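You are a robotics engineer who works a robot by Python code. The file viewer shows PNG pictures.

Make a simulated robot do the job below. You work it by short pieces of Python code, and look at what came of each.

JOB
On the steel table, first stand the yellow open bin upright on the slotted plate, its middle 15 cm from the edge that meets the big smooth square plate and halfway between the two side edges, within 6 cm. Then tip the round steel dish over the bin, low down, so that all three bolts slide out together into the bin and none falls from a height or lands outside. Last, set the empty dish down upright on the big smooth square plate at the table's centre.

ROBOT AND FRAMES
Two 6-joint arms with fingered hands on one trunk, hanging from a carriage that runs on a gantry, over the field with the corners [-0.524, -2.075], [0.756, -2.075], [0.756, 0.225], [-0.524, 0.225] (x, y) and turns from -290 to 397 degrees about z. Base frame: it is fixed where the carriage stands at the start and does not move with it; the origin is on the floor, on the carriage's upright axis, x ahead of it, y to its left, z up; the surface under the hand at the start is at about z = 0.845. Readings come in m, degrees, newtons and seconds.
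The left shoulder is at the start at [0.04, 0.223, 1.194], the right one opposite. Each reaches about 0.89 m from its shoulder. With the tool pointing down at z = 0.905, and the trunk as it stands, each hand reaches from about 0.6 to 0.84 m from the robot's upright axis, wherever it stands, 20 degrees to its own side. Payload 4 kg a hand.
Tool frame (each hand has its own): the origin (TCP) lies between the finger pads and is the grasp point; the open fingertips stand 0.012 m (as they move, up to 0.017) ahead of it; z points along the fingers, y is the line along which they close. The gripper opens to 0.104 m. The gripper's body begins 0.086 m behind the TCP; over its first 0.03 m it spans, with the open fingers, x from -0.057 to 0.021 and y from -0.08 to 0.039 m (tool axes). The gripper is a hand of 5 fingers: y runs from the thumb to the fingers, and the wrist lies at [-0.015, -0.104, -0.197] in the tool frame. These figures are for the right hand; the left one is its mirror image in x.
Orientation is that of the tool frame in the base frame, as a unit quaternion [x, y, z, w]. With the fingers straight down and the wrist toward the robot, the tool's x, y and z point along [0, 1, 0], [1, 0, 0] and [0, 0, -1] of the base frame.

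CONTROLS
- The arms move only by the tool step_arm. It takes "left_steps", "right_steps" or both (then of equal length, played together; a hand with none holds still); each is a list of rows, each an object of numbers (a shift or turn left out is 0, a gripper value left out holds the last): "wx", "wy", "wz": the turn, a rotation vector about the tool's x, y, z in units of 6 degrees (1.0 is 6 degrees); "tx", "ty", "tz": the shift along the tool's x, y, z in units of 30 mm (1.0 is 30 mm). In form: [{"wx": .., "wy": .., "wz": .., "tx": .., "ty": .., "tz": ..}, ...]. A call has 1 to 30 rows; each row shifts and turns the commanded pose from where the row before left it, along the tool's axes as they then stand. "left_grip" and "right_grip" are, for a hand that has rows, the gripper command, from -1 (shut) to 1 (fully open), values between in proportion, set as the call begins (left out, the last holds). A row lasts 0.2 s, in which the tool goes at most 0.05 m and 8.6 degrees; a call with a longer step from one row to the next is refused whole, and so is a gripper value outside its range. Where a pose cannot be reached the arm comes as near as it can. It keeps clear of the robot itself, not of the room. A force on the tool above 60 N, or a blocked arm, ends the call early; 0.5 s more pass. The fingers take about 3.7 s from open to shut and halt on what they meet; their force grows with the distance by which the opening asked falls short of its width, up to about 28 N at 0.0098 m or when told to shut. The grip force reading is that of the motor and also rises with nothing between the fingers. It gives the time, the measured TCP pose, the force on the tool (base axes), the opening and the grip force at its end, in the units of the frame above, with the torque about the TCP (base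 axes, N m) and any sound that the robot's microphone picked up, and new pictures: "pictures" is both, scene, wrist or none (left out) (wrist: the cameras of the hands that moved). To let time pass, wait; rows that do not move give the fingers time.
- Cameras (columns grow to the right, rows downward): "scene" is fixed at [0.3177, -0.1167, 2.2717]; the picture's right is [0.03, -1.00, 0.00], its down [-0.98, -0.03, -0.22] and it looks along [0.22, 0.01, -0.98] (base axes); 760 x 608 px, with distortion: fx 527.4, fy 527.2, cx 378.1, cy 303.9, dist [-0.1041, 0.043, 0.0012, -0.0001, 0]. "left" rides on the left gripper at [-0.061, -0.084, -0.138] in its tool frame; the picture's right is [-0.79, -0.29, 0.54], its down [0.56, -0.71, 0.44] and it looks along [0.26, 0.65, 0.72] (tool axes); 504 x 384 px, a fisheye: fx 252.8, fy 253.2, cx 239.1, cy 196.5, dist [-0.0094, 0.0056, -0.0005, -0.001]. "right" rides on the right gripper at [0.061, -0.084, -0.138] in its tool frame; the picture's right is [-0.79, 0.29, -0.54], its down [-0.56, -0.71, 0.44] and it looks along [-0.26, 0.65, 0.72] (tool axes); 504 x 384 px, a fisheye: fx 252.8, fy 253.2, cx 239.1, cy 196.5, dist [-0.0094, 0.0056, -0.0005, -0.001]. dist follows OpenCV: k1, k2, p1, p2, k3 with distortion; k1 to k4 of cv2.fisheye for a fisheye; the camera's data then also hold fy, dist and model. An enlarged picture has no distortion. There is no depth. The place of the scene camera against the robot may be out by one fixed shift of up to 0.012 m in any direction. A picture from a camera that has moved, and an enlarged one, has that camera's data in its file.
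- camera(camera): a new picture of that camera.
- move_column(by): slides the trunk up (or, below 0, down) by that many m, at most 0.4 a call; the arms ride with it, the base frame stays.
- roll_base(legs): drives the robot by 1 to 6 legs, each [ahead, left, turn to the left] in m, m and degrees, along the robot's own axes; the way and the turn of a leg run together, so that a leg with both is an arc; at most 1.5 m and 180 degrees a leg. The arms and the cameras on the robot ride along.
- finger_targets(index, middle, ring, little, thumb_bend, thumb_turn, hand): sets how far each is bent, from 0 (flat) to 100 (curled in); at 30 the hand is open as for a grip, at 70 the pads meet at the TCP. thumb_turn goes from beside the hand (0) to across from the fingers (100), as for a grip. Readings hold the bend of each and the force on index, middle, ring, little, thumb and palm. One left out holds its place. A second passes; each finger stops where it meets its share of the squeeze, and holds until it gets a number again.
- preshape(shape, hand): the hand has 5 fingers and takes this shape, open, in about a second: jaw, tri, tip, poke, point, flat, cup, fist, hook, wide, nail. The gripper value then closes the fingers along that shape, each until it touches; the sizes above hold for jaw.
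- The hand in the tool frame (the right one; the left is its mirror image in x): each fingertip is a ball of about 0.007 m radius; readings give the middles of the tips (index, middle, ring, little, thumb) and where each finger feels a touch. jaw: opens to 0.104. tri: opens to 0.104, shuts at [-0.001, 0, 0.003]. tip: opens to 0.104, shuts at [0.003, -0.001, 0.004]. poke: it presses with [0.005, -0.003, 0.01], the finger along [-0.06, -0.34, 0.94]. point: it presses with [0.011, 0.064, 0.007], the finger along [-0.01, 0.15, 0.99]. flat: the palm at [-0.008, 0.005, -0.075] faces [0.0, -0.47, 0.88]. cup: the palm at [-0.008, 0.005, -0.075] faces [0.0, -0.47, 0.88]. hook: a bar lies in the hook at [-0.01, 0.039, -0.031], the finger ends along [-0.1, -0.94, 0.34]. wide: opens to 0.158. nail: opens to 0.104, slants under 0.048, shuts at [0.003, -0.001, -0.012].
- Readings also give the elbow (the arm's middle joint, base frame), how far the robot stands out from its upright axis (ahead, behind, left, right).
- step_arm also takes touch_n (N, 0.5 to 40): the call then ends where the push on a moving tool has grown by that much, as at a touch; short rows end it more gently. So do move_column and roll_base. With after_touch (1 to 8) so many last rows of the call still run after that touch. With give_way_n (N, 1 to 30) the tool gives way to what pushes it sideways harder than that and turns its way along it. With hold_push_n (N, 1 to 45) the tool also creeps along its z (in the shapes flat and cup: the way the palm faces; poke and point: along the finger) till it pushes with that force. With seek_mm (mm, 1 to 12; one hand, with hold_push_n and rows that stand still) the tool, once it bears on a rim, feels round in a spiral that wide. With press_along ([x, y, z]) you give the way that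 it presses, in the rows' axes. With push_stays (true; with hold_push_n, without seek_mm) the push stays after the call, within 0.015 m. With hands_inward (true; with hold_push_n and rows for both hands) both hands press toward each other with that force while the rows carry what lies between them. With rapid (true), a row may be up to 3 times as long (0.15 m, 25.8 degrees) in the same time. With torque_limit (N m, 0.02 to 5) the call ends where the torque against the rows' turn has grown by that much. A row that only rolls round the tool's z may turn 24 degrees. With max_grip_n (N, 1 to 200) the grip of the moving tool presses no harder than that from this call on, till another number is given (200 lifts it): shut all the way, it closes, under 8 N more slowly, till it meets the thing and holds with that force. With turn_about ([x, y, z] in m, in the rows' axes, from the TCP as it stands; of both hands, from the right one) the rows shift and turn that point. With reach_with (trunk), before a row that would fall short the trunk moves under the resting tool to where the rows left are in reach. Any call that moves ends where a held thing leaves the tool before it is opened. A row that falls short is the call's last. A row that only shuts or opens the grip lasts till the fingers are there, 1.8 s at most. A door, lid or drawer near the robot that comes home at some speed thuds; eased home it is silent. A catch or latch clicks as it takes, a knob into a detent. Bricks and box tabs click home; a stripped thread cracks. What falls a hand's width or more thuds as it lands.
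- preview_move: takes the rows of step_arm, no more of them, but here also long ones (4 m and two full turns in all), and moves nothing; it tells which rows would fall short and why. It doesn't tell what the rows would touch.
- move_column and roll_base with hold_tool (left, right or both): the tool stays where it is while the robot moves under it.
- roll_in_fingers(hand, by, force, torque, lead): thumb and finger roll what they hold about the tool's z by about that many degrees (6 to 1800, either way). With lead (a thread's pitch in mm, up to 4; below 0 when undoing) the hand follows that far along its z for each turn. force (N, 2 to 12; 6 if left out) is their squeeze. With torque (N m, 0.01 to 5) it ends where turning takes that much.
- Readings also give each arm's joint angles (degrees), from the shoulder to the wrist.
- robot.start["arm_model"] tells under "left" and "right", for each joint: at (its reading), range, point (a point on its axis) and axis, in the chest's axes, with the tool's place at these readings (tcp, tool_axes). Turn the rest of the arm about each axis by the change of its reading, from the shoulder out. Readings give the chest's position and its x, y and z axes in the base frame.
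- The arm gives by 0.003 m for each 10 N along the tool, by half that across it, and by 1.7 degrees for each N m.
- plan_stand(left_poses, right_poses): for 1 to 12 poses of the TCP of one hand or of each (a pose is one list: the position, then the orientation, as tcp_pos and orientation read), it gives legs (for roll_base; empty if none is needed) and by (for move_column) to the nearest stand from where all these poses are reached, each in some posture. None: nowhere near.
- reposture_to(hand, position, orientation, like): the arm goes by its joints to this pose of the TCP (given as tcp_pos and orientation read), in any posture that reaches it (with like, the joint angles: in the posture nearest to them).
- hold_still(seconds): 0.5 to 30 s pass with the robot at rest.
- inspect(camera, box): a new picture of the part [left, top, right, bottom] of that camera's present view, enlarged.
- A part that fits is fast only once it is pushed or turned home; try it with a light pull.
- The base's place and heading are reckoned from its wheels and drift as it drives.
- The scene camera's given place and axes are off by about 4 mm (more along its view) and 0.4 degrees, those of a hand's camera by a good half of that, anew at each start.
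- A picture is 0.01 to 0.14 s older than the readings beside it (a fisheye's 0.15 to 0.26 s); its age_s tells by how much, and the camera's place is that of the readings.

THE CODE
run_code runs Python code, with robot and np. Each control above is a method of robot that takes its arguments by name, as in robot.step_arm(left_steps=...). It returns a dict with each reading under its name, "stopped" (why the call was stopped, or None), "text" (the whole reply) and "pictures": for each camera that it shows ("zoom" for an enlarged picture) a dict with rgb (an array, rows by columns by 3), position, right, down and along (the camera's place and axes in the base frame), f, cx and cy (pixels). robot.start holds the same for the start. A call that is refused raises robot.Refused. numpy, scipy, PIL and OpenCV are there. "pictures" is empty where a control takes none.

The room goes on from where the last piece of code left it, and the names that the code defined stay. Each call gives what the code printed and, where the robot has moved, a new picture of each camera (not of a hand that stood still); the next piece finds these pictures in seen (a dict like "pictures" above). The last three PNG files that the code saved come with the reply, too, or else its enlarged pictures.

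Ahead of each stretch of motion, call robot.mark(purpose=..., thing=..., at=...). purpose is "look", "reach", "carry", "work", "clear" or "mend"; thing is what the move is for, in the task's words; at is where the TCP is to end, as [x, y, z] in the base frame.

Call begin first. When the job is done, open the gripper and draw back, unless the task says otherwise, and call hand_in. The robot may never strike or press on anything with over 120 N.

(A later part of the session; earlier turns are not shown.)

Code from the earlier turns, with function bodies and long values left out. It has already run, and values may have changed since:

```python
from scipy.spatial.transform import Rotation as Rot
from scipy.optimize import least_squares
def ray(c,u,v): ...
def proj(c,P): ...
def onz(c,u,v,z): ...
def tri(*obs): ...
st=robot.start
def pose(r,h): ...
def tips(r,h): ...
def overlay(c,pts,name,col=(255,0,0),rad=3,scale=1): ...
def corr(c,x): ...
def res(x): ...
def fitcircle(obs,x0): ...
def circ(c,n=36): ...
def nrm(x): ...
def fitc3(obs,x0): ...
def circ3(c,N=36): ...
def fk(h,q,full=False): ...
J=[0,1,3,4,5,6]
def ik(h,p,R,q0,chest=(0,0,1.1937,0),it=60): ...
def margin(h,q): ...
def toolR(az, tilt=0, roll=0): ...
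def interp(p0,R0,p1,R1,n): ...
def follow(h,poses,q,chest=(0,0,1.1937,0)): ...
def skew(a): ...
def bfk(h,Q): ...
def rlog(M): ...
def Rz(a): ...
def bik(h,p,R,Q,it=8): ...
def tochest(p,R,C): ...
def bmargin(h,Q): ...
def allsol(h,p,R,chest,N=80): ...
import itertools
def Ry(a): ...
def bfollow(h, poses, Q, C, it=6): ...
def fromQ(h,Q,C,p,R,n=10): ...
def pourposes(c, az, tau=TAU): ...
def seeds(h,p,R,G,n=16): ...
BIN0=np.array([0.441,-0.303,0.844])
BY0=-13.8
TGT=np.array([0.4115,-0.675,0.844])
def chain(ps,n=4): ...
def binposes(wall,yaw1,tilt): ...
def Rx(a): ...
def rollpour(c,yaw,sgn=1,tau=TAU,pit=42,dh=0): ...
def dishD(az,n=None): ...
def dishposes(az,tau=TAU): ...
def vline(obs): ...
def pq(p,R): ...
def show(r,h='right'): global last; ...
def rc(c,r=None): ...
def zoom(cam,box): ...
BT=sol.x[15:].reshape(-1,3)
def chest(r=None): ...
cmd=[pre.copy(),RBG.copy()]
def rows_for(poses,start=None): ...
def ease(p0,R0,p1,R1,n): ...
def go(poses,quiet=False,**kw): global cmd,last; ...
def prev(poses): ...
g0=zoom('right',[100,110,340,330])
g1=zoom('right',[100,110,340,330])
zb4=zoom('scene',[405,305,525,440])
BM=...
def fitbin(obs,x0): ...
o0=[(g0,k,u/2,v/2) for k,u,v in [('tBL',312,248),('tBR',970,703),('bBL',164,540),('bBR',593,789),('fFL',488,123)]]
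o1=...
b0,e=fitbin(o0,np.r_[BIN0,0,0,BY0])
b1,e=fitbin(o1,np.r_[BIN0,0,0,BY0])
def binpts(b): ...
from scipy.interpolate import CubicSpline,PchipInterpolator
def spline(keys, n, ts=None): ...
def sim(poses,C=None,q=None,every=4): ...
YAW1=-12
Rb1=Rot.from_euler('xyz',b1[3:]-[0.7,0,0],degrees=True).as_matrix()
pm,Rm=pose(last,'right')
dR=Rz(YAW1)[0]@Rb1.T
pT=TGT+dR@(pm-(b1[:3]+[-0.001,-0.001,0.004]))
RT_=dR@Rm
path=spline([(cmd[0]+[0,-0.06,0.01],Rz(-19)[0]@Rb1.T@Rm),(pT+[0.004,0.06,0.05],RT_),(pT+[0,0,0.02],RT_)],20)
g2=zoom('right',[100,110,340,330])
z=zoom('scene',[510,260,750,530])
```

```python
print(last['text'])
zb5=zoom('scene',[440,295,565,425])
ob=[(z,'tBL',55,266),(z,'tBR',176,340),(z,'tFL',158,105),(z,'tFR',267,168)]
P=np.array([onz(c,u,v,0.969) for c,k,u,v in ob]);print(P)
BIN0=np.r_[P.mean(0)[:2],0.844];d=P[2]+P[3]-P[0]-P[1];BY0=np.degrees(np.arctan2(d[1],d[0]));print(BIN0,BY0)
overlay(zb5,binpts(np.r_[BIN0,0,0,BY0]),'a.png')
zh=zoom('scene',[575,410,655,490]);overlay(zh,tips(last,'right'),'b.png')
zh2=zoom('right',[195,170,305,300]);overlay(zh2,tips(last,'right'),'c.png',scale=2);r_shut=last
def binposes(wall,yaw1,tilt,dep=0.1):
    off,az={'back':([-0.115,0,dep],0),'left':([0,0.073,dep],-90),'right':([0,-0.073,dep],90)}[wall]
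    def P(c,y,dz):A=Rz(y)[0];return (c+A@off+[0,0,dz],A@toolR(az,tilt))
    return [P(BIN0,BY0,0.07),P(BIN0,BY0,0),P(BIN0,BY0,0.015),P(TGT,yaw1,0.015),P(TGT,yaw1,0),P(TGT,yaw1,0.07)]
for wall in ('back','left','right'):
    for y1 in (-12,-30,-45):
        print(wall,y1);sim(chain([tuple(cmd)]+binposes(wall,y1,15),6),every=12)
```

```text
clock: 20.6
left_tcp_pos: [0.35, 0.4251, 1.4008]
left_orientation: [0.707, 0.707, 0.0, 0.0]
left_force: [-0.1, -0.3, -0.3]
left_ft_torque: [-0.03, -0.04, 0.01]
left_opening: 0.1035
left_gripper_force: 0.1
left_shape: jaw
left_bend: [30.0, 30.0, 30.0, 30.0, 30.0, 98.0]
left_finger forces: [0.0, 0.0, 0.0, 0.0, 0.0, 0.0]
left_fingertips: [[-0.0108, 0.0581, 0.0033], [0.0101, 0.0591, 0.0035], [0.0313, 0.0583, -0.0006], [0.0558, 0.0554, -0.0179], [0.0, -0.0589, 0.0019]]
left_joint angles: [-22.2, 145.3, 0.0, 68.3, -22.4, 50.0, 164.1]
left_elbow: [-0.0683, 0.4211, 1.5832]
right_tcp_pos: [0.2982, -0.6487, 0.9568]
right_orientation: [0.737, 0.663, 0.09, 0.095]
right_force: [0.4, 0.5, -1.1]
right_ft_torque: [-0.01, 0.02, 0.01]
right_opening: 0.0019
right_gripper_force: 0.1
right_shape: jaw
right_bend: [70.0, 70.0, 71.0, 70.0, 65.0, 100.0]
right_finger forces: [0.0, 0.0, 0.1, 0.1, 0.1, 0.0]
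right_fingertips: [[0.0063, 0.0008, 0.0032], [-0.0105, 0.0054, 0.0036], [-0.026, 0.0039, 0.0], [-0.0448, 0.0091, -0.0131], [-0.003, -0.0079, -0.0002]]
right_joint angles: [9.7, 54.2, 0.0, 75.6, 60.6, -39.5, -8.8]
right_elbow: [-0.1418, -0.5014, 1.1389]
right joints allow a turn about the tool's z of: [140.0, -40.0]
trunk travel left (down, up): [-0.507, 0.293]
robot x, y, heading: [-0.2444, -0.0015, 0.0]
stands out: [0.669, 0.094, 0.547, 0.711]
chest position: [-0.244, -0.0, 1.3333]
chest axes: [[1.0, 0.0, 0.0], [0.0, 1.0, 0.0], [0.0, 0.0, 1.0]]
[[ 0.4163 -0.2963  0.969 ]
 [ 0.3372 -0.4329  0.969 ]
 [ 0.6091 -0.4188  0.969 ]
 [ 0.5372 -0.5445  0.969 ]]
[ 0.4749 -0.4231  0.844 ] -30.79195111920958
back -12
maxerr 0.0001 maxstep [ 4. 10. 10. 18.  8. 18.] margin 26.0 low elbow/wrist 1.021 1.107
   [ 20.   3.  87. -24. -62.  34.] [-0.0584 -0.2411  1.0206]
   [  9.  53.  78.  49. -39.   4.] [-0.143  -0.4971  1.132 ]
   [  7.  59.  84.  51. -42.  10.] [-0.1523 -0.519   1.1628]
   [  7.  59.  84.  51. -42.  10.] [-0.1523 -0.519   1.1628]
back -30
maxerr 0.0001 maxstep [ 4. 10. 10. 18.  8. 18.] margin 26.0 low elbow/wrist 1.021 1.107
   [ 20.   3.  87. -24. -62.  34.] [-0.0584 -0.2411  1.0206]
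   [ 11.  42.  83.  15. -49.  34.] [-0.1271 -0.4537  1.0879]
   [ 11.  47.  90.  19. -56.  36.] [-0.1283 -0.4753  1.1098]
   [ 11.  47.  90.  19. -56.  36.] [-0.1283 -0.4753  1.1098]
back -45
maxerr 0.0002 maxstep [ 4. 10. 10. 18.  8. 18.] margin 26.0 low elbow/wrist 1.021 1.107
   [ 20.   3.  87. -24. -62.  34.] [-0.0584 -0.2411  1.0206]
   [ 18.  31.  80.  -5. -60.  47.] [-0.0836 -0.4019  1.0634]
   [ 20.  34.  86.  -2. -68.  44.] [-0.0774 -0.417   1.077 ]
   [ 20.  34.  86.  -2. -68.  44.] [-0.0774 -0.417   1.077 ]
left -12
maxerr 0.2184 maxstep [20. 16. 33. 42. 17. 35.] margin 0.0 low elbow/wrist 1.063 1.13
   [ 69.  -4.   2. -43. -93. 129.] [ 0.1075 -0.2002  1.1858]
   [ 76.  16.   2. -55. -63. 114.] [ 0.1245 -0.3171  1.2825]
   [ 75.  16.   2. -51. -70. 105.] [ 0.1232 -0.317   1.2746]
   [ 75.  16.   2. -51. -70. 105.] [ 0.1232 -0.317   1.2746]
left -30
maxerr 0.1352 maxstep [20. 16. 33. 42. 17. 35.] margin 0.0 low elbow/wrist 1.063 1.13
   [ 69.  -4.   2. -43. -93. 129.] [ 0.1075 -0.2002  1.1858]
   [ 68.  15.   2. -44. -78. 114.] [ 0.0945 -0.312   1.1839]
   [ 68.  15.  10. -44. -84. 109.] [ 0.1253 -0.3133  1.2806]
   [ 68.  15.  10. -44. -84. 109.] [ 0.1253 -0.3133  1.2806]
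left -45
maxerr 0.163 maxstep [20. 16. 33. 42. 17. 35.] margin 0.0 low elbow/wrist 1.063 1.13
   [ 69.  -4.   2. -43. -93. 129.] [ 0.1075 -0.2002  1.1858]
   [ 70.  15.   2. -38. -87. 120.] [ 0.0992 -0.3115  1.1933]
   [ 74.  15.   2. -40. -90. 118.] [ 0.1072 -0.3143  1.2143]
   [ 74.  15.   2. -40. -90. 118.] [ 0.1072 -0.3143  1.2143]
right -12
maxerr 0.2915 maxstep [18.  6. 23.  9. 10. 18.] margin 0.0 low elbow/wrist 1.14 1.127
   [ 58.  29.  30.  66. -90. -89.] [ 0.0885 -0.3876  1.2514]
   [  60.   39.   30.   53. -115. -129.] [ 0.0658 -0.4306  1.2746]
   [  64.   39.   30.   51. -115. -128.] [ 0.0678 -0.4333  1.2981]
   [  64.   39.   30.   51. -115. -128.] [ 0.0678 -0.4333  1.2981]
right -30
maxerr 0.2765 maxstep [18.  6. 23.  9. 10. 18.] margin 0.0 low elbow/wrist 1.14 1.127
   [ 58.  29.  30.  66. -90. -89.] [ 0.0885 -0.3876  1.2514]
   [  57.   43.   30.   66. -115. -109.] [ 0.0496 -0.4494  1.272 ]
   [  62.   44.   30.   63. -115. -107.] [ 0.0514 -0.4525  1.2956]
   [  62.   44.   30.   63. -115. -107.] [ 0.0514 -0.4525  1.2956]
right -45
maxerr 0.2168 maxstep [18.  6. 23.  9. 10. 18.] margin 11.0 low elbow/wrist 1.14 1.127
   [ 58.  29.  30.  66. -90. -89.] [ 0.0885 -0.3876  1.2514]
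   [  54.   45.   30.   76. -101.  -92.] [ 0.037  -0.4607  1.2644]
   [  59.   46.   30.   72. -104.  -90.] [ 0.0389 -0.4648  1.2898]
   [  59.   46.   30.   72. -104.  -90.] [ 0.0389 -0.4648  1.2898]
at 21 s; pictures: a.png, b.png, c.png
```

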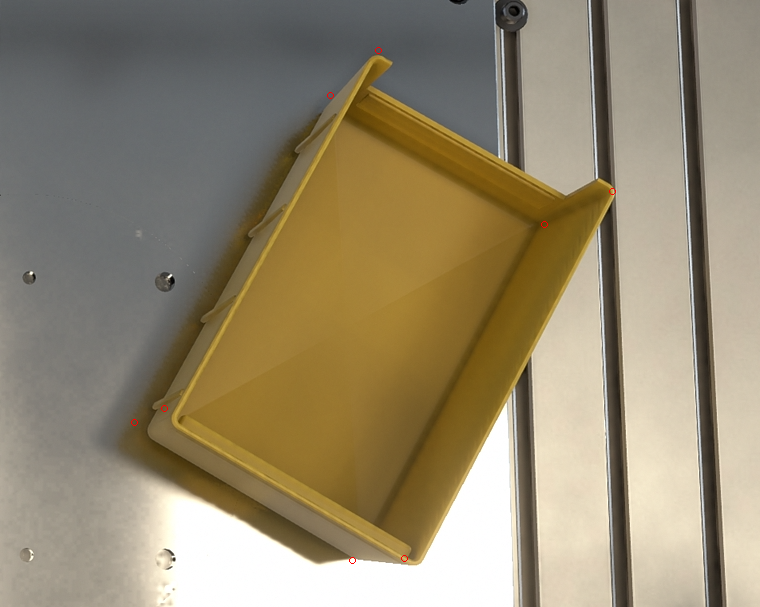

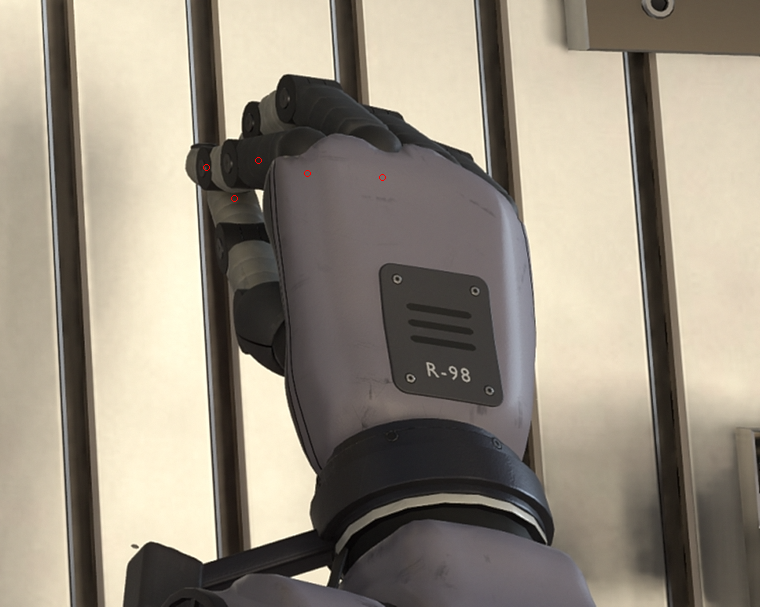

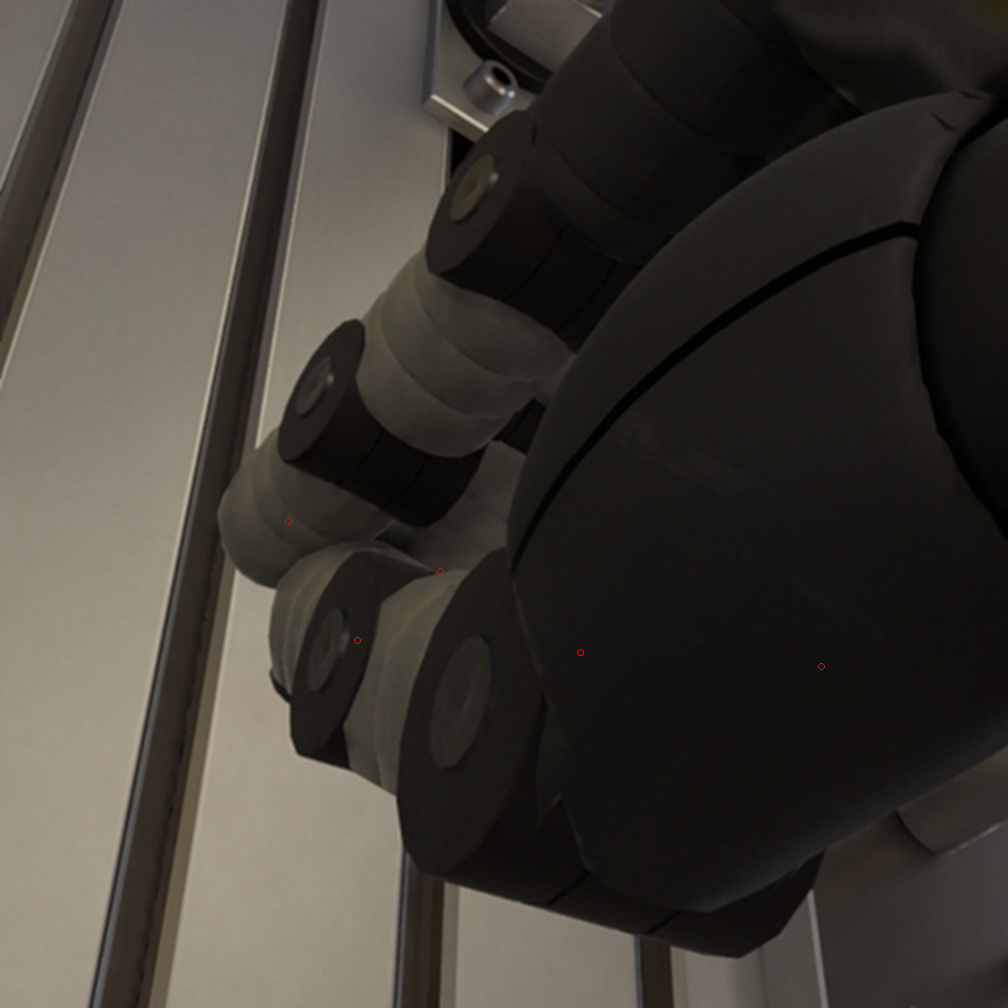

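```python
pm,Rm=pose(r_shut,'right')
def totool(p):return Rm.T@(p-pm)
for n,a,b in [('iDIP',(316,384),(199,168)),('iPIP',(475,188),(226,161)),('tIP',(328,648),(224,256))]:
    p,e=tri((zh2,a[0]/2,a[1]/2),(zh,*b));print(n,totool(p),e)
for n,a,xs_ in [('iDIP',(316,384),0.0155),('iPIP',(475,188),0.018),('tIP',(328,648),0.008),('tMCP',(462,700),0.012)]:
    o,d=ray(zh2,a[0]/2,a[1]/2);o=totool(o);d=Rm.T@d;print(n,o+d*(xs_-o[0])/d[0])
P=np.array([onz(zb5,u,v,0.969) for u,v in [(172,424),(419,565),(376,55),(615,193)]]);print(P)
BIN0=np.r_[P.mean(0)[:2],0.844];d=P[2]+P[3]-P[0]-P[1];BY0=np.degrees(np.arctan2(d[1],d[0]));print(BIN0,BY0)
qn=np.array(last['right_joint angles'])
G=np.array(list(itertools.product(np.arange(-0.25,0.51,0.05),np.arange(-0.7,0.16,0.05),[1.3333],[15,0,-15,-30,-45,-60])))
for wall in ('left','right'):
  for tl_ in (0,15):
    Q=np.tile(qn,(len(G),1));pp=binposes(wall,0,tl_)
    i1,Q1,m1,_,_=bfollow('right',fromQ('right',Q,G,*pp[0],n=12),Q,G)
    for yaw1 in (0,-15,-30,-45):
        pp=binposes(wall,yaw1,tl_)
        i2,Q2,mg,stp,low=bfollow('right',chain(pp,3),Q1,G[i1]);C=G[i1][i2]
        print(wall,tl_,yaw1,len(i1),len(i2))
        if len(i2)==0:continue
        cost=np.hypot(C[:,0]+.25,C[:,1])+np.hypot(C[:,0]-.25,C[:,1])+abs(C[:,3])/100-np.minimum(mg,15)/50
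        for k in np.argsort(cost)[:2]:print('    ',C[k],mg[k].round(),stp[k].round(),low[k].round(2),Q1[i2][k][J].round(),Q2[k][J].round())
```

```text
iDIP [ 0.0151  0.004  -0.013 ] 0.0006
iPIP [ 0.0166  0.0129 -0.0358] 0.0003
tIP [ 0.008  -0.0218 -0.0223] 0.0007
iDIP [ 0.0155  0.0022 -0.0158]
iPIP [ 0.018   0.0088 -0.0403]
tIP [ 0.008  -0.0209 -0.0204]
tMCP [ 0.012  -0.036  -0.0515]
[[ 0.4049 -0.305   0.969 ]
 [ 0.3352 -0.4343  0.969 ]
 [ 0.6091 -0.4181  0.969 ]
 [ 0.536  -0.546   0.969 ]]
[ 0.4713 -0.4258  0.844 ] -29.018132593796246
left 0 0 39 30
     [-0.1     0.1     1.3333  0.    ] 11.0 17.0 1.1 [  58.    8.   36.  -31. -107.  105.] [ 39.  38.  57.  -6. -88.  67.]
     [-0.1     0.05    1.3333  0.    ] 7.0 17.0 1.08 [  56.    4.   41.  -33. -111.  107.] [ 34.  35.  69.  -7. -95.  71.]
left 0 -15 39 29
     [-0.1     0.05    1.3333  0.    ] 7.0 11.0 1.11 [  56.    4.   41.  -33. -111.  107.] [ 46.  30.  50. -17. -96.  81.]
     [-0.1     0.1     1.3333  0.    ] 7.0 14.0 1.13 [  58.    8.   36.  -31. -107.  105.] [ 55.  32.  33. -18. -85.  79.]
left 0 -30 39 18
     [-0.1     0.      1.3333  0.    ] 3.0 11.0 1.11 [  55.   -1.   44.  -36. -114.  109.] [  55.   24.   38.  -23. -101.   96.]
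     [ -0.05     0.       1.3333 -15.    ] 7.0 14.0 1.12 [  57.  -17.   37.  -44. -110.  109.] [ 61.   8.  32. -33. -97.  95.]
left 0 -45 39 11
     [  0.15     0.1      1.3333 -30.    ] 2.0 30.0 1.06 [  33.  -21.   79.  -59. -110.   78.] [ 59.   9.  35. -33. -98.  94.]
     [  0.2      0.1      1.3333 -30.    ] 3.0 21.0 1.04 [  27.  -20.   91.  -61. -111.   72.] [  49.   12.   54.  -30. -105.   88.]
left 15 0 49 30
     [-0.05    0.15    1.3333  0.    ] 9.0 16.0 1.07 [  50.   11.   43.  -44. -109.  101.] [ 24.  43.  67. -11. -82.  75.]
     [-0.05    0.1     1.3333  0.    ] 4.0 17.0 1.05 [  48.    6.   47.  -47. -113.  101.] [ 20.  41.  77. -13. -89.  77.]
left 15 -15 49 32
     [-0.05    0.15    1.3333  0.    ] 9.0 13.0 1.09 [  50.   11.   43.  -44. -109.  101.] [ 42.  36.  44. -25. -83.  82.]
     [-0.05    0.1     1.3333  0.    ] 4.0 10.0 1.07 [  48.    6.   47.  -47. -113.  101.] [ 35.  34.  57. -25. -92.  83.]
left 15 -30 49 25
     [ -0.       0.05     1.3333 -15.    ] 5.0 12.0 1.09 [  49.  -15.   45.  -60. -112.  102.] [ 53.  11.  37. -46. -95.  94.]
     [  0.05     0.1      1.3333 -15.    ] 5.0 13.0 1.06 [  40.   -9.   61.  -61. -112.   92.] [ 48.  17.  45. -41. -95.  88.]
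left 15 -45 49 16
     [  0.1      0.05     1.3333 -15.    ] 2.0 17.0 1.03 [  30.  -15.   77.  -70. -114.   86.] [  45.   16.   50.  -41. -110.   97.]
     [  0.1      0.1      1.3333 -15.    ] 3.0 29.0 1.03 [  32.   -9.   76.  -63. -114.   85.] [  53.   19.   36.  -39. -101.   99.]
right 0 0 233 43
     [-0.     -0.25    1.3333  0.    ] 12.0 24.0 1.01 [  12.   22.  127.   56. -105.  -29.] [  16.   61.   89.   99. -103.  -81.]
     [-0.     -0.2     1.3333  0.    ] 6.0 22.0 1.04 [  9.  38. 125.  68. -93. -29.] [  22.   59.   77.   94. -109.  -89.]
right 0 -15 233 66
     [-0.     -0.15    1.3333  0.    ] 19.0 22.0 1.08 [  6.  51. 120.  78. -83. -32.] [ 13.  69.  74. 104. -96. -86.]
     [-0.     -0.2     1.3333  0.    ] 21.0 21.0 1.04 [  9.  38. 125.  68. -93. -29.] [  3.  75.  87. 111. -84. -79.]
right 0 -30 233 81
     [-0.     -0.05    1.3333  0.    ] 15.0 34.0 1.14 [  2.  68. 107.  96. -73. -47.] [  27.   67.   50.   93. -100.  -91.]
     [-0.     -0.1     1.3333  0.    ] 31.0 20.0 1.12 [  4.  61. 114.  88. -76. -39.] [  1.  79.  71. 116. -81. -83.]
right 0 -45 233 97
     [-0.      0.      1.3333  0.    ] 20.0 34.0 1.14 [  4.  70.  98. 101. -75. -56.] [ 23.  71.  46.  97. -91. -85.]
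     [-0.     -0.05    1.3333  0.    ] 27.0 18.0 1.14 [  2.  68. 107.  96. -73. -47.] [-18.  91.  66. 137. -65. -84.]
right 15 0 297 49
     [-0.     -0.3     1.3333  0.    ] 13.0 27.0 1.01 [  5.  22. 130.  62. -88. -30.] [  15.   59.   86.  112. -101.  -82.]
     [ 0.05   -0.2     1.3333  0.    ] 6.0 33.0 1.11 [-24.  86. 131. 102. -28. -39.] [  13.   68.   71.  117. -107.  -97.]
right 15 -15 297 78
     [-0.     -0.2     1.3333  0.    ] 20.0 24.0 1.08 [ -2.  54. 123.  87. -63. -36.] [  8.  71.  73. 121. -92. -89.]
     [-0.     -0.25    1.3333  0.    ] 19.0 25.0 1.04 [  2.  39. 128.  74. -75. -31.] [ -2.  76.  86. 128. -80. -85.]
right 15 -30 297 104
     [-0.     -0.1     1.3333  0.    ] 18.0 28.0 1.11 [ -7.  74. 109. 114. -54. -57.] [ 12.  72.  55. 121. -93. -92.]
     [-0.     -0.15    1.3333  0.    ] 21.0 24.0 1.11 [ -5.  66. 117. 101. -56. -46.] [-12.  85.  71. 143. -74. -95.]
right 15 -45 297 118
     [-0.     -0.05    1.3333  0.    ] 25.0 23.0 1.11 [ -6.  76.  99. 122. -59. -67.] [ -5.  81.  53. 139. -78. -92.]
     [-0.05   -0.1     1.3333  0.    ] 30.0 17.0 1.11 [ 10.  55. 100.  98. -73. -52.] [ -4.  80.  66. 134. -69. -83.]
at 21 s; pictures: none, as the robot has not moved
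```

```python
YAW1=-20
bp=binposes('right',YAW1,13,dep=0.103)
BG,RBG=bp[1];print(BG)
preR=toolR(45,15);pre=BG+[-0.01,-0.015,0.075]
path=spline([(cmd[0]+[0.03,0.02,0.055],toolR(8,15)),(pre,preR)],14)
q=sim(path);prev(path)
C0=chest();C1=np.array([-0.03,-0.17,C0[2],0])
for s in np.linspace(0,1,11)[1:]:
    q,e,pts=ik('right',pre,preR,q,C0+(C1-C0)*s);print(q[J].round(),round(e,4),pts[3])
sim(chain([(pre,preR)]+bp[1:],6),C1,q,every=6)
```

```text
[ 0.4359 -0.4897  0.947 ]
maxerr 0.0229 maxstep [11.  3. 16.  4.  5. 10.] margin 24.0 low elbow/wrist 1.142 1.124
   [ 20.  55.  73.  71. -51. -25.] [-0.1101 -0.5061  1.1591]
   [ 40.  46.  56.  74. -68. -51.] [-0.0271 -0.4712  1.1707]
   [ 64.  35.  26.  64. -79. -76.] [ 0.0731 -0.4184  1.267 ]
   [ 63.  34.  30.  65. -82. -75.] [ 0.0834 -0.4083  1.2841]
right hand would fall short: row 12, 13 (row 12: the arm is stretched; short by 0.016 m and 3.0 degrees; the last pose is in reach with the trunk moved by -0.15 m; with reach_with the robot looks for a place from which the rows are in reach)
right fingertips at the last pose, as now bent (base frame): [[0.424, -0.5, 1.019], [0.437, -0.508, 1.02], [0.447, -0.521, 1.023], [0.461, -0.533, 1.037], [0.423, -0.512, 1.02]]
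[ 55.  35.  42.  68. -83. -69.] 0.0001 [ 0.0655 -0.438   1.197 ]
[ 43.  38.  60.  73. -82. -59.] 0.0 [ 0.0481 -0.4673  1.1564]
[ 35.  40.  73.  77. -80. -53.] 0.0001 [ 0.0367 -0.4959  1.1359]
[ 28.  43.  82.  79. -77. -47.] 0.0001 [ 0.0279 -0.5244  1.1249]
[ 22.  45.  91.  81. -73. -42.] 0.0 [ 0.0208 -0.5534  1.1206]
[ 16.  49.  98.  82. -69. -38.] 0.0 [ 0.0153 -0.5828  1.1221]
[ 10.  52. 105.  83. -65. -34.] 0.0 [ 0.0116 -0.6127  1.129 ]
[  4.  56. 112.  83. -59. -30.] 0.0 [ 0.0102 -0.6429  1.1413]
[ -2.  60. 118.  82. -53. -25.] 0.0001 [ 0.0116 -0.6735  1.1593]
[ -9.  65. 124.  80. -46. -20.] 0.0001 [ 0.0171 -0.7043  1.1837]
maxerr 0.0002 maxstep [ 9.  8. 14. 10. 10.  8.] margin 18.0 low elbow/wrist 1.081 1.116
   [  4.  42. 108.  81. -73. -48.] [ 0.0575 -0.624   1.0808]
   [  4.  44. 110.  82. -73. -46.] [ 0.0584 -0.6316  1.0882]
   [ 21.  59.  59. 104. -97. -92.] [ 0.1002 -0.6891  1.1798]
   [ 22.  58.  56. 102. -97. -94.] [ 0.1064 -0.6835  1.1731]
   [ 19.  66.  66. 111. -96. -86.] [ 0.0843 -0.7063  1.208 ]
   [ 19.  66.  66. 111. -96. -86.] [ 0.0843 -0.7063  1.208 ]
at 21 s; pictures: scene
```

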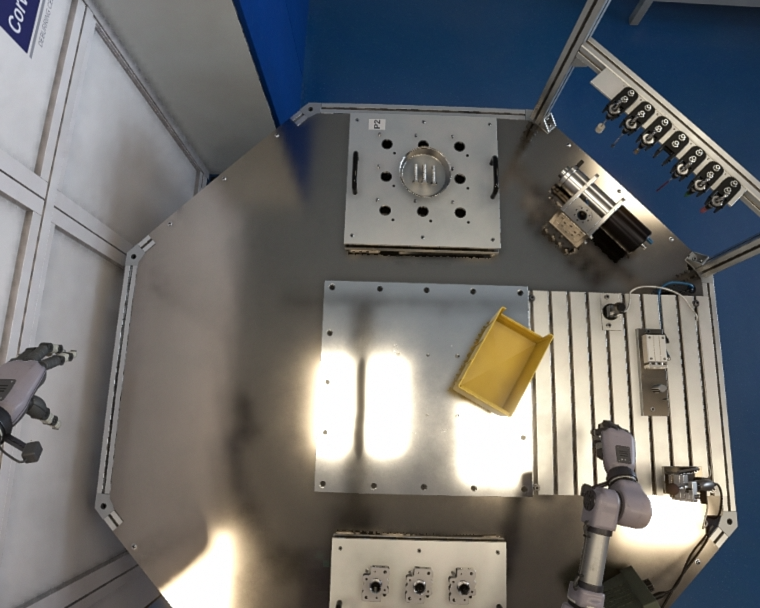

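```python
preR=toolR(36,15);pre=np.array([0.41,-0.51,1.02])
path=spline([(cmd[0]+[0.03,0.02,0.05],toolR(8,15)),(pre,preR)],12)
t=robot.preview_move(right_steps=rows_for(path))['text'];print(t);assert 'every row' in t
robot.mark(purpose='mend',thing='yellow open bin',at=BG.tolist())
r=go(path,right_grip=-0.25,quiet=True)
r=robot.roll_base(legs=[[0.215,-0.168,0]],hold_tool='right');show(r);cmd=list(pose(r,'right'))
c=rc(robot.camera(camera='right')['pictures']['right']);overlay(c,np.r_[binpts(np.r_[BIN0,0,0,BY0]),BT[6:8]],'a.png',scale=2.5)
z=zoom('scene',[440,295,600,440]);overlay(z,tips(last,'right'),'b.png')
```

```text
every row is in reach
right fingertips at the last pose, as now bent (base frame): [[0.408, -0.505, 1.016], [0.42, -0.515, 1.017], [0.428, -0.529, 1.021], [0.44, -0.544, 1.035], [0.406, -0.517, 1.018]]
err mm [ 1.   0.3 -1.4] deg [-0.2 -0.   0.1] stopped None
stopped None
clock 29.1
right_tcp_pos [0.4095, -0.5142, 1.0198]
right_orientation [0.452, 0.882, 0.117, 0.059]
right_force [-0.3, 0.2, 0.3]
right_ft_torque [0.01, 0.0, 0.0]
right_opening 0.0378
right_gripper_force 0.0
right_bend [55.0, 55.0, 55.0, 55.0, 56.0, 100.0]
right_finger forces [0.0, 0.0, 0.1, 0.0, 0.0, 0.1]
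right_fingertips [[0.0083, 0.0255, 0.0043], [-0.0095, 0.0273, 0.0036], [-0.0278, 0.0271, 0.0003], [-0.0489, 0.0266, -0.0121], [-0.0008, -0.0267, 0.0027]]
right_joint angles [-14.8, 69.9, 0.0, 123.5, 71.5, -36.6, -7.9]
right_elbow [-0.0163, -0.6984, 1.2129]
chest position [-0.0527, -0.1511, 1.3327]
robot x, y, heading [-0.0538, -0.1496, -0.1]
** cut short leg 1
at 29 s; pictures: scene, right, left, a.png, b.png
```

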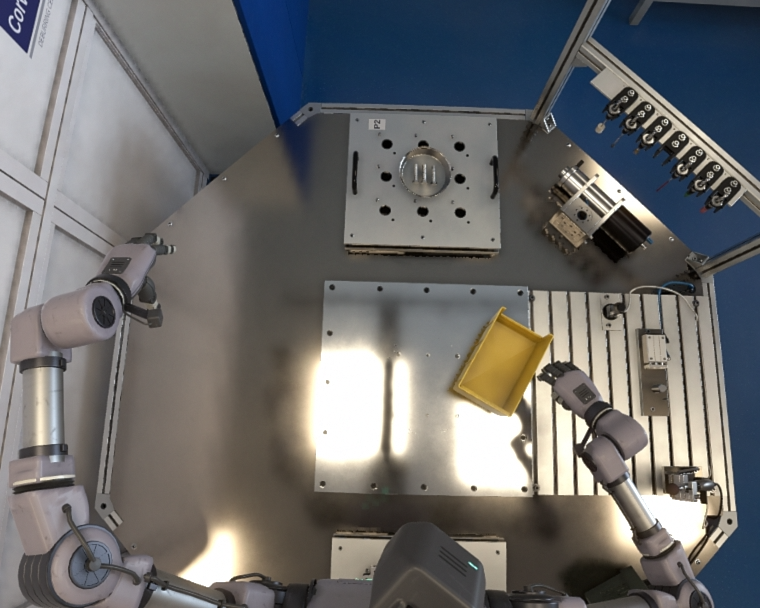

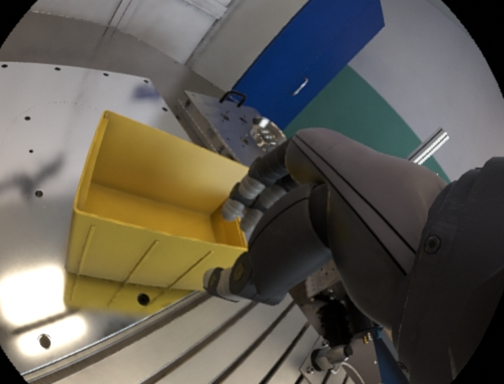

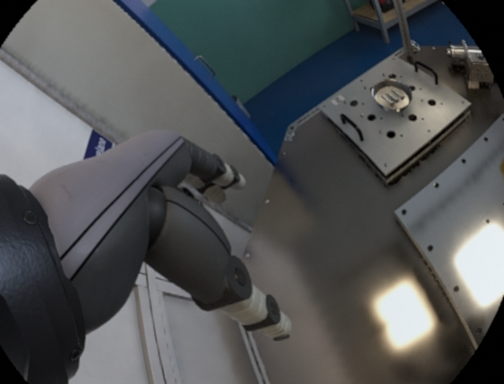

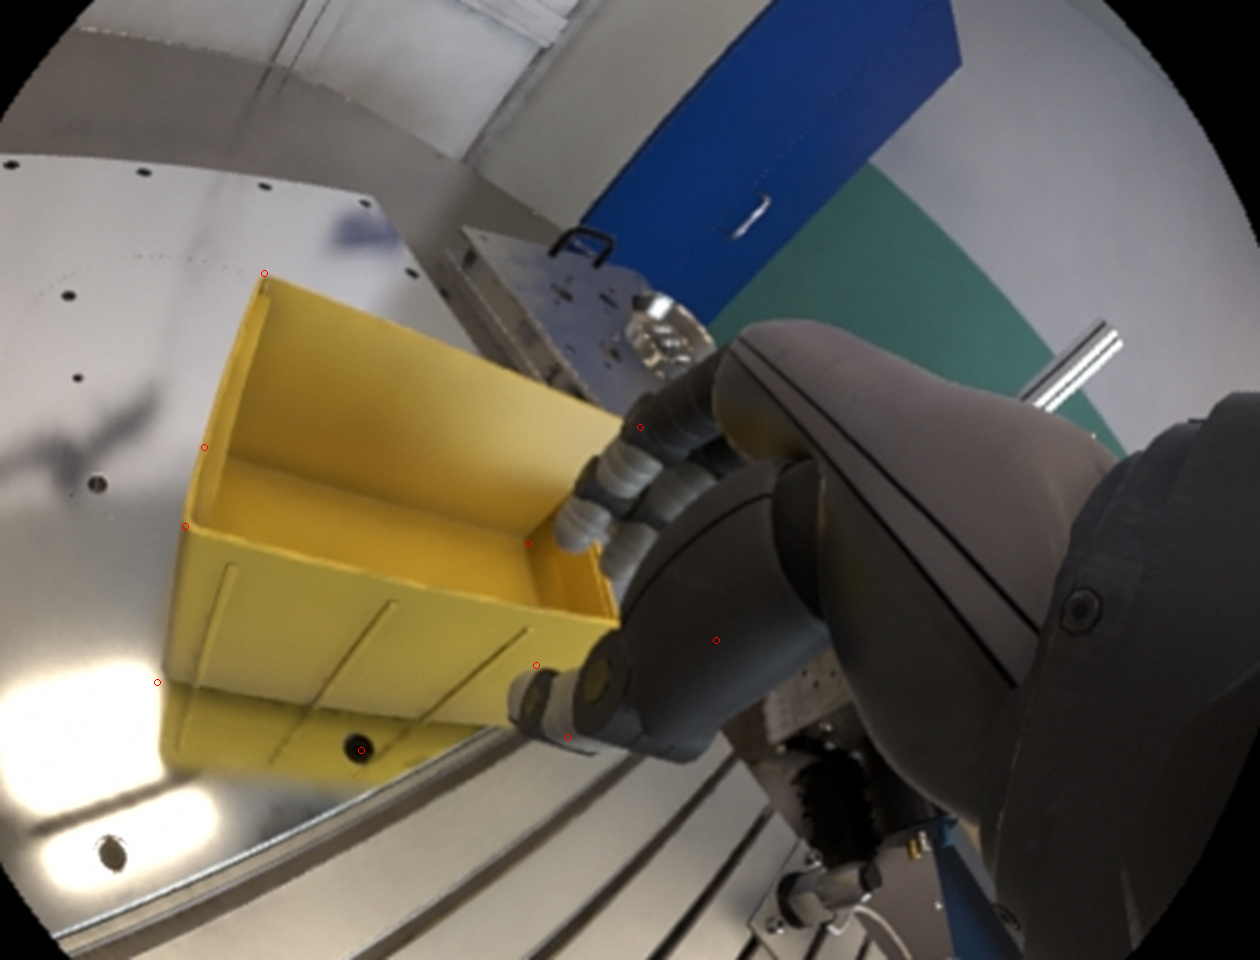

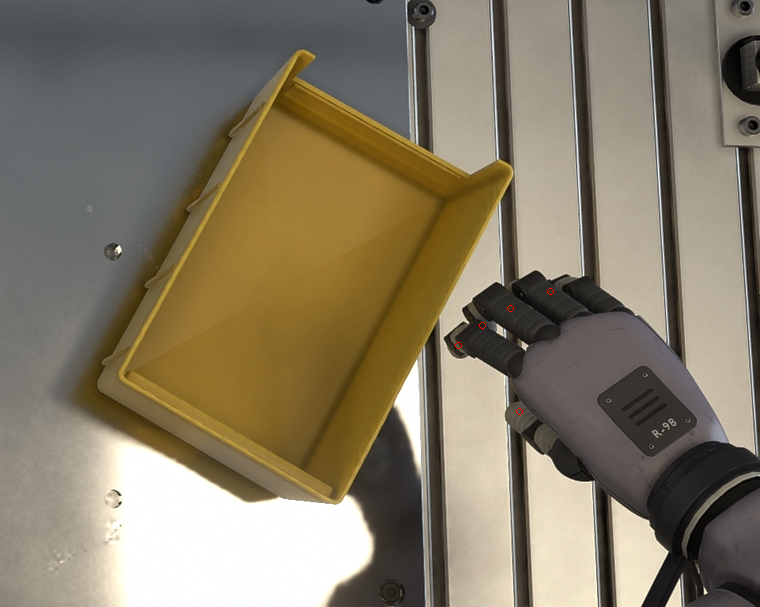

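```python
Ab=Rz(BY0)[0]
for u,v in [(232,565),(392,602),(527,629)]:
    o,d=ray(c,(u+.5)/2.5-.5,(v+.5)/2.5-.5);o=Ab.T@(o-BIN0);d=Ab.T@d;print('rib',o+d*(-0.075-o[1])/d[1])
for u,v in [(300,557),(450,592),(580,617)]:
    print('top',Ab.T@(onz(c,(u+.5)/2.5-.5,(v+.5)/2.5-.5,0.969)-BIN0))
for u,v in [(428,342),(390,410)]: print('top sc',Ab.T@(onz(z,u,v,0.969)-BIN0))
OFF=np.array([-0.012,-0.0735,0.103])
BG=BIN0+Ab@OFF;RBG=Ab@toolR(90,13)
path=spline([(BG+Ab@[0,-0.004,0.045],RBG),(BG,RBG)],11)
for y1 in (-20,-25,-29):
    A1=Rz(y1)[0];pT=TGT+A1@OFF;RT_=A1@toolR(90,13)
    full=path+chain([(BG,RBG),(BG+[0,0,0.02],RBG),(pT+[0,0,0.02],RT_),(pT,RT_)],6)
    sim(full,every=30);print(robot.preview_move(right_steps=rows_for(full))['text'][:200])
```

```text
rib [-0.0979 -0.075   0.1145]
rib [-0.0415 -0.075   0.1147]
rib [ 0.0147 -0.075   0.1139]
top [-0.0777 -0.073   0.125 ]
top [-0.0239 -0.073   0.125 ]
top [ 0.033  -0.0726  0.125 ]
top sc [-0.0035 -0.0754  0.125 ]
top sc [-0.0509 -0.0742  0.125 ]
maxerr 0.0002 maxstep [12.  7. 17.  9. 10. 10.] margin 12.0 low elbow/wrist 1.082 1.116
   [  33.   54.   44.   92. -103.  -99.] [ 0.1218 -0.6523  1.1784]
every row is in reach
right fingertips at the last pose, as now bent (base frame): [[0.375, -0.713, 0.949], [0.392, -0.718, 0.949], [0.409, -0.725, 0.953], [0.427, -0.735, 0.965], [0.364, -0.764, 0.93
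maxerr 0.0002 maxstep [ 8.  7. 13.  9.  9.  9.] margin 20.0 low elbow/wrist 1.082 1.116
   [ 22.  58.  55. 102. -94. -92.] [ 0.0831 -0.6663  1.1754]
every row is in reach
right fingertips at the last pose, as now bent (base frame): [[0.372, -0.709, 0.949], [0.388, -0.716, 0.949], [0.404, -0.724, 0.953], [0.422, -0.736, 0.965], [0.357, -0.76, 0.938
maxerr 0.0002 maxstep [ 6.  8. 11.  9.  9.  9.] margin 20.0 low elbow/wrist 1.082 1.116
   [ 15.  61.  61. 108. -87. -88.] [ 0.0571 -0.6766  1.1812]
every row is in reach
right fingertips at the last pose, as now bent (base frame): [[0.369, -0.707, 0.949], [0.385, -0.714, 0.95], [0.401, -0.724, 0.954], [0.418, -0.736, 0.965], [0.351, -0.756, 0.939
at 29 s; pictures: scene
```

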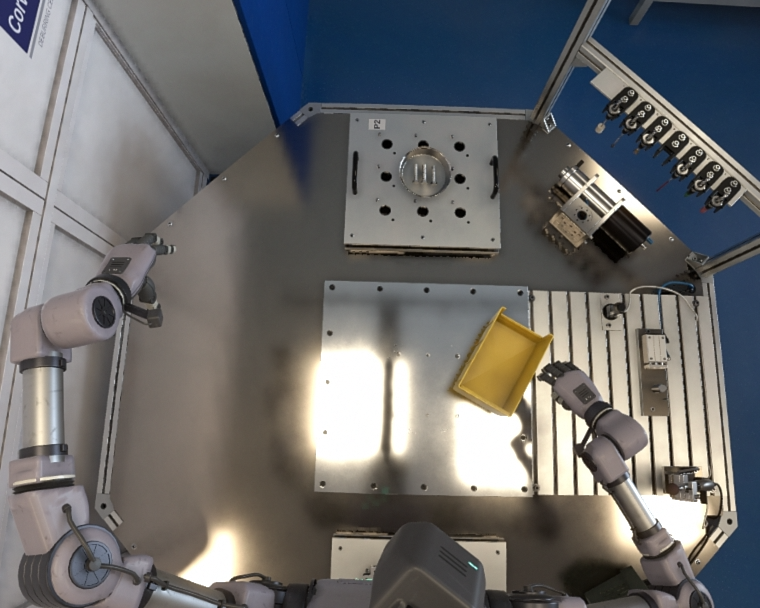

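```python
def grip(r=None):
    r=r or last
    for k in ('clock','right_force','right_mean force','right_ft_torque','right_opening','right_gripper_force','right_bend','right_finger forces','right_fingertips','right_touch'):
        if k in r:print(' ',k,r[k])
    for k in r:
        if k not in st and k not in('pictures','right_touch','right_mean force','left_mean force') and 'joints allow' not in k:print(' **',k,r[k])
OFF=np.array([-0.012,-0.0735,0.101]);BG=BIN0+Ab@OFF
path=spline([(BG+Ab@[0,-0.004,0.045],RBG),(BG,RBG)],11)
robot.mark(purpose='mend',thing='yellow open bin',at=BG.tolist())
r=go(path,quiet=True);grip()
if not r['stopped'] and np.linalg.norm(r['right_force'])<4:
    r=go([tuple(cmd)],right_grip=-1,max_grip_n=20,quiet=True);grip();r_g0=last
    g0=zoom('right',[100,110,340,330]);overlay(g0,[],'a.png',scale=2)
```

```text
err mm [-0.3 -0.7  1.6] deg [-0.2 -0.2 -0.3] stopped None
  clock 32.4
  right_force [0.2, -0.1, 0.1]
  right_ft_torque [0.03, -0.03, 0.01]
  right_opening 0.0378
  right_gripper_force 0.0
  right_bend [55.0, 55.0, 55.0, 55.0, 56.0, 100.0]
  right_finger forces [0.1, 0.1, 0.0, 0.0, 0.0, 0.0]
  right_fingertips [[0.0083, 0.0255, 0.0043], [-0.0095, 0.0273, 0.0036], [-0.0278, 0.0271, 0.0003], [-0.0489, 0.0266, -0.0121], [-0.0008, -0.0267, 0.0027]]
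err mm [-3.  -1.2 -0.3] deg [-0.4 -0.3 -0.2] stopped None
  clock 34.8
  right_force [-0.6, -0.1, -0.3]
  right_mean force [0.17, 0.18, 0.04]
  right_ft_torque [-0.04, -0.02, 0.05]
  right_opening 0.0
  right_gripper_force 19.8
  right_bend [70.0, 70.0, 69.0, 67.0, 70.0, 100.0]
  right_finger forces [9.9, 5.6, 3.2, 0.0, 18.9, 0.1]
  right_fingertips [[0.0055, 0.0065, 0.004], [-0.0102, 0.0083, 0.0038], [-0.0265, 0.0078, -0.001], [-0.0463, 0.0116, -0.0116], [0.0004, -0.0052, 0.0024]]
  right_touch [[0.0059, 0.0026, 0.0035], [-0.0095, 0.0026, 0.0031], [-0.0257, 0.0029, -0.0011], None, [0.0, -0.0001, 0.0039]]
at 35 s; pictures: scene, right, a.png
```

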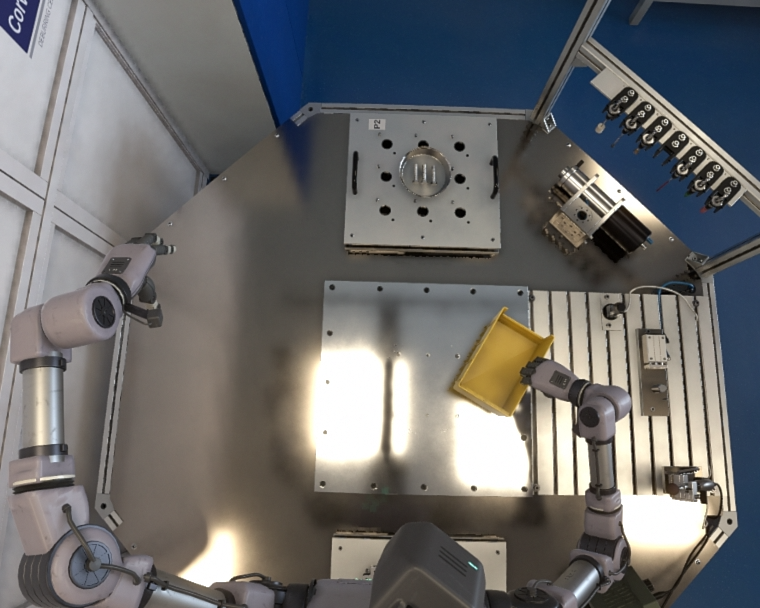

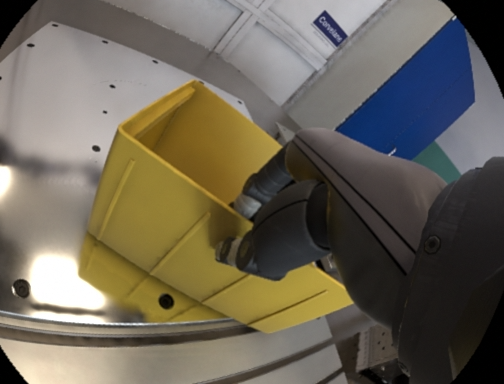

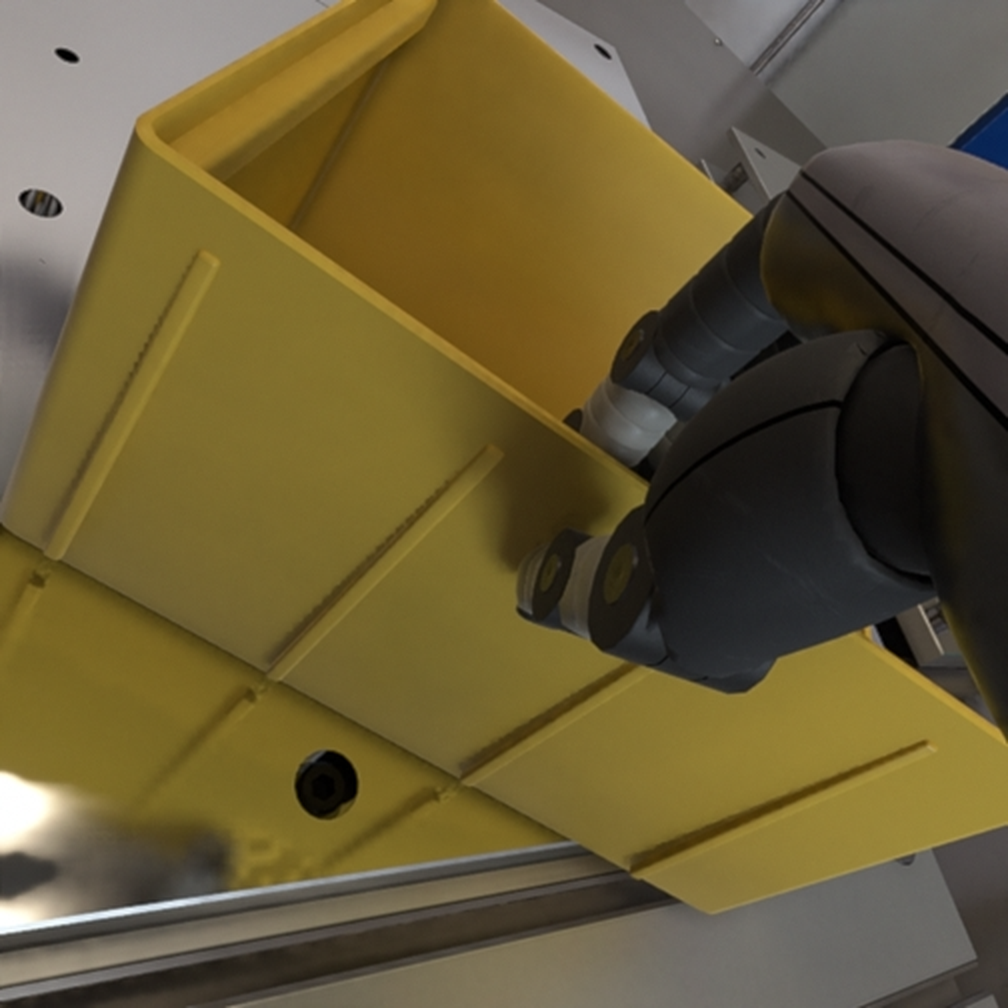

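```python
YAW1=-22;A1=Rz(YAW1)[0];pT=TGT+A1@OFF;RT_=A1@toolR(90,13)
robot.mark(purpose='carry',thing='yellow open bin',at=pT.tolist())
r=go(ease(*cmd,BG+[0,-0.002,0.022],RBG,5),quiet=True);grip()
g1=zoom('right',[100,110,340,330]);overlay(g1,[],'a.png',scale=2)
```

```text
err mm [-2.6 -0.1  0.2] deg [-0.1 -0.1 -0.1] stopped None
  clock 36.2
  right_force [0.0, -0.9, -3.2]
  right_ft_torque [-0.13, 0.06, 0.04]
  right_opening 0.0
  right_gripper_force 20.3
  right_bend [69.0, 70.0, 70.0, 67.0, 70.0, 100.0]
  right_finger forces [11.8, 5.3, 2.7, 0.0, 19.3, 0.1]
  right_fingertips [[0.0066, 0.0091, 0.0041], [-0.0102, 0.0083, 0.0038], [-0.0259, 0.008, 0.0], [-0.0463, 0.0116, -0.0116], [0.0003, -0.0041, 0.0024]]
  right_touch [[0.0068, 0.0028, 0.0031], [-0.0102, 0.0027, 0.002], [-0.0255, 0.0028, -0.0003], None, [-0.0001, 0.0007, 0.004]]
at 36 s; pictures: scene, right, a.png
```

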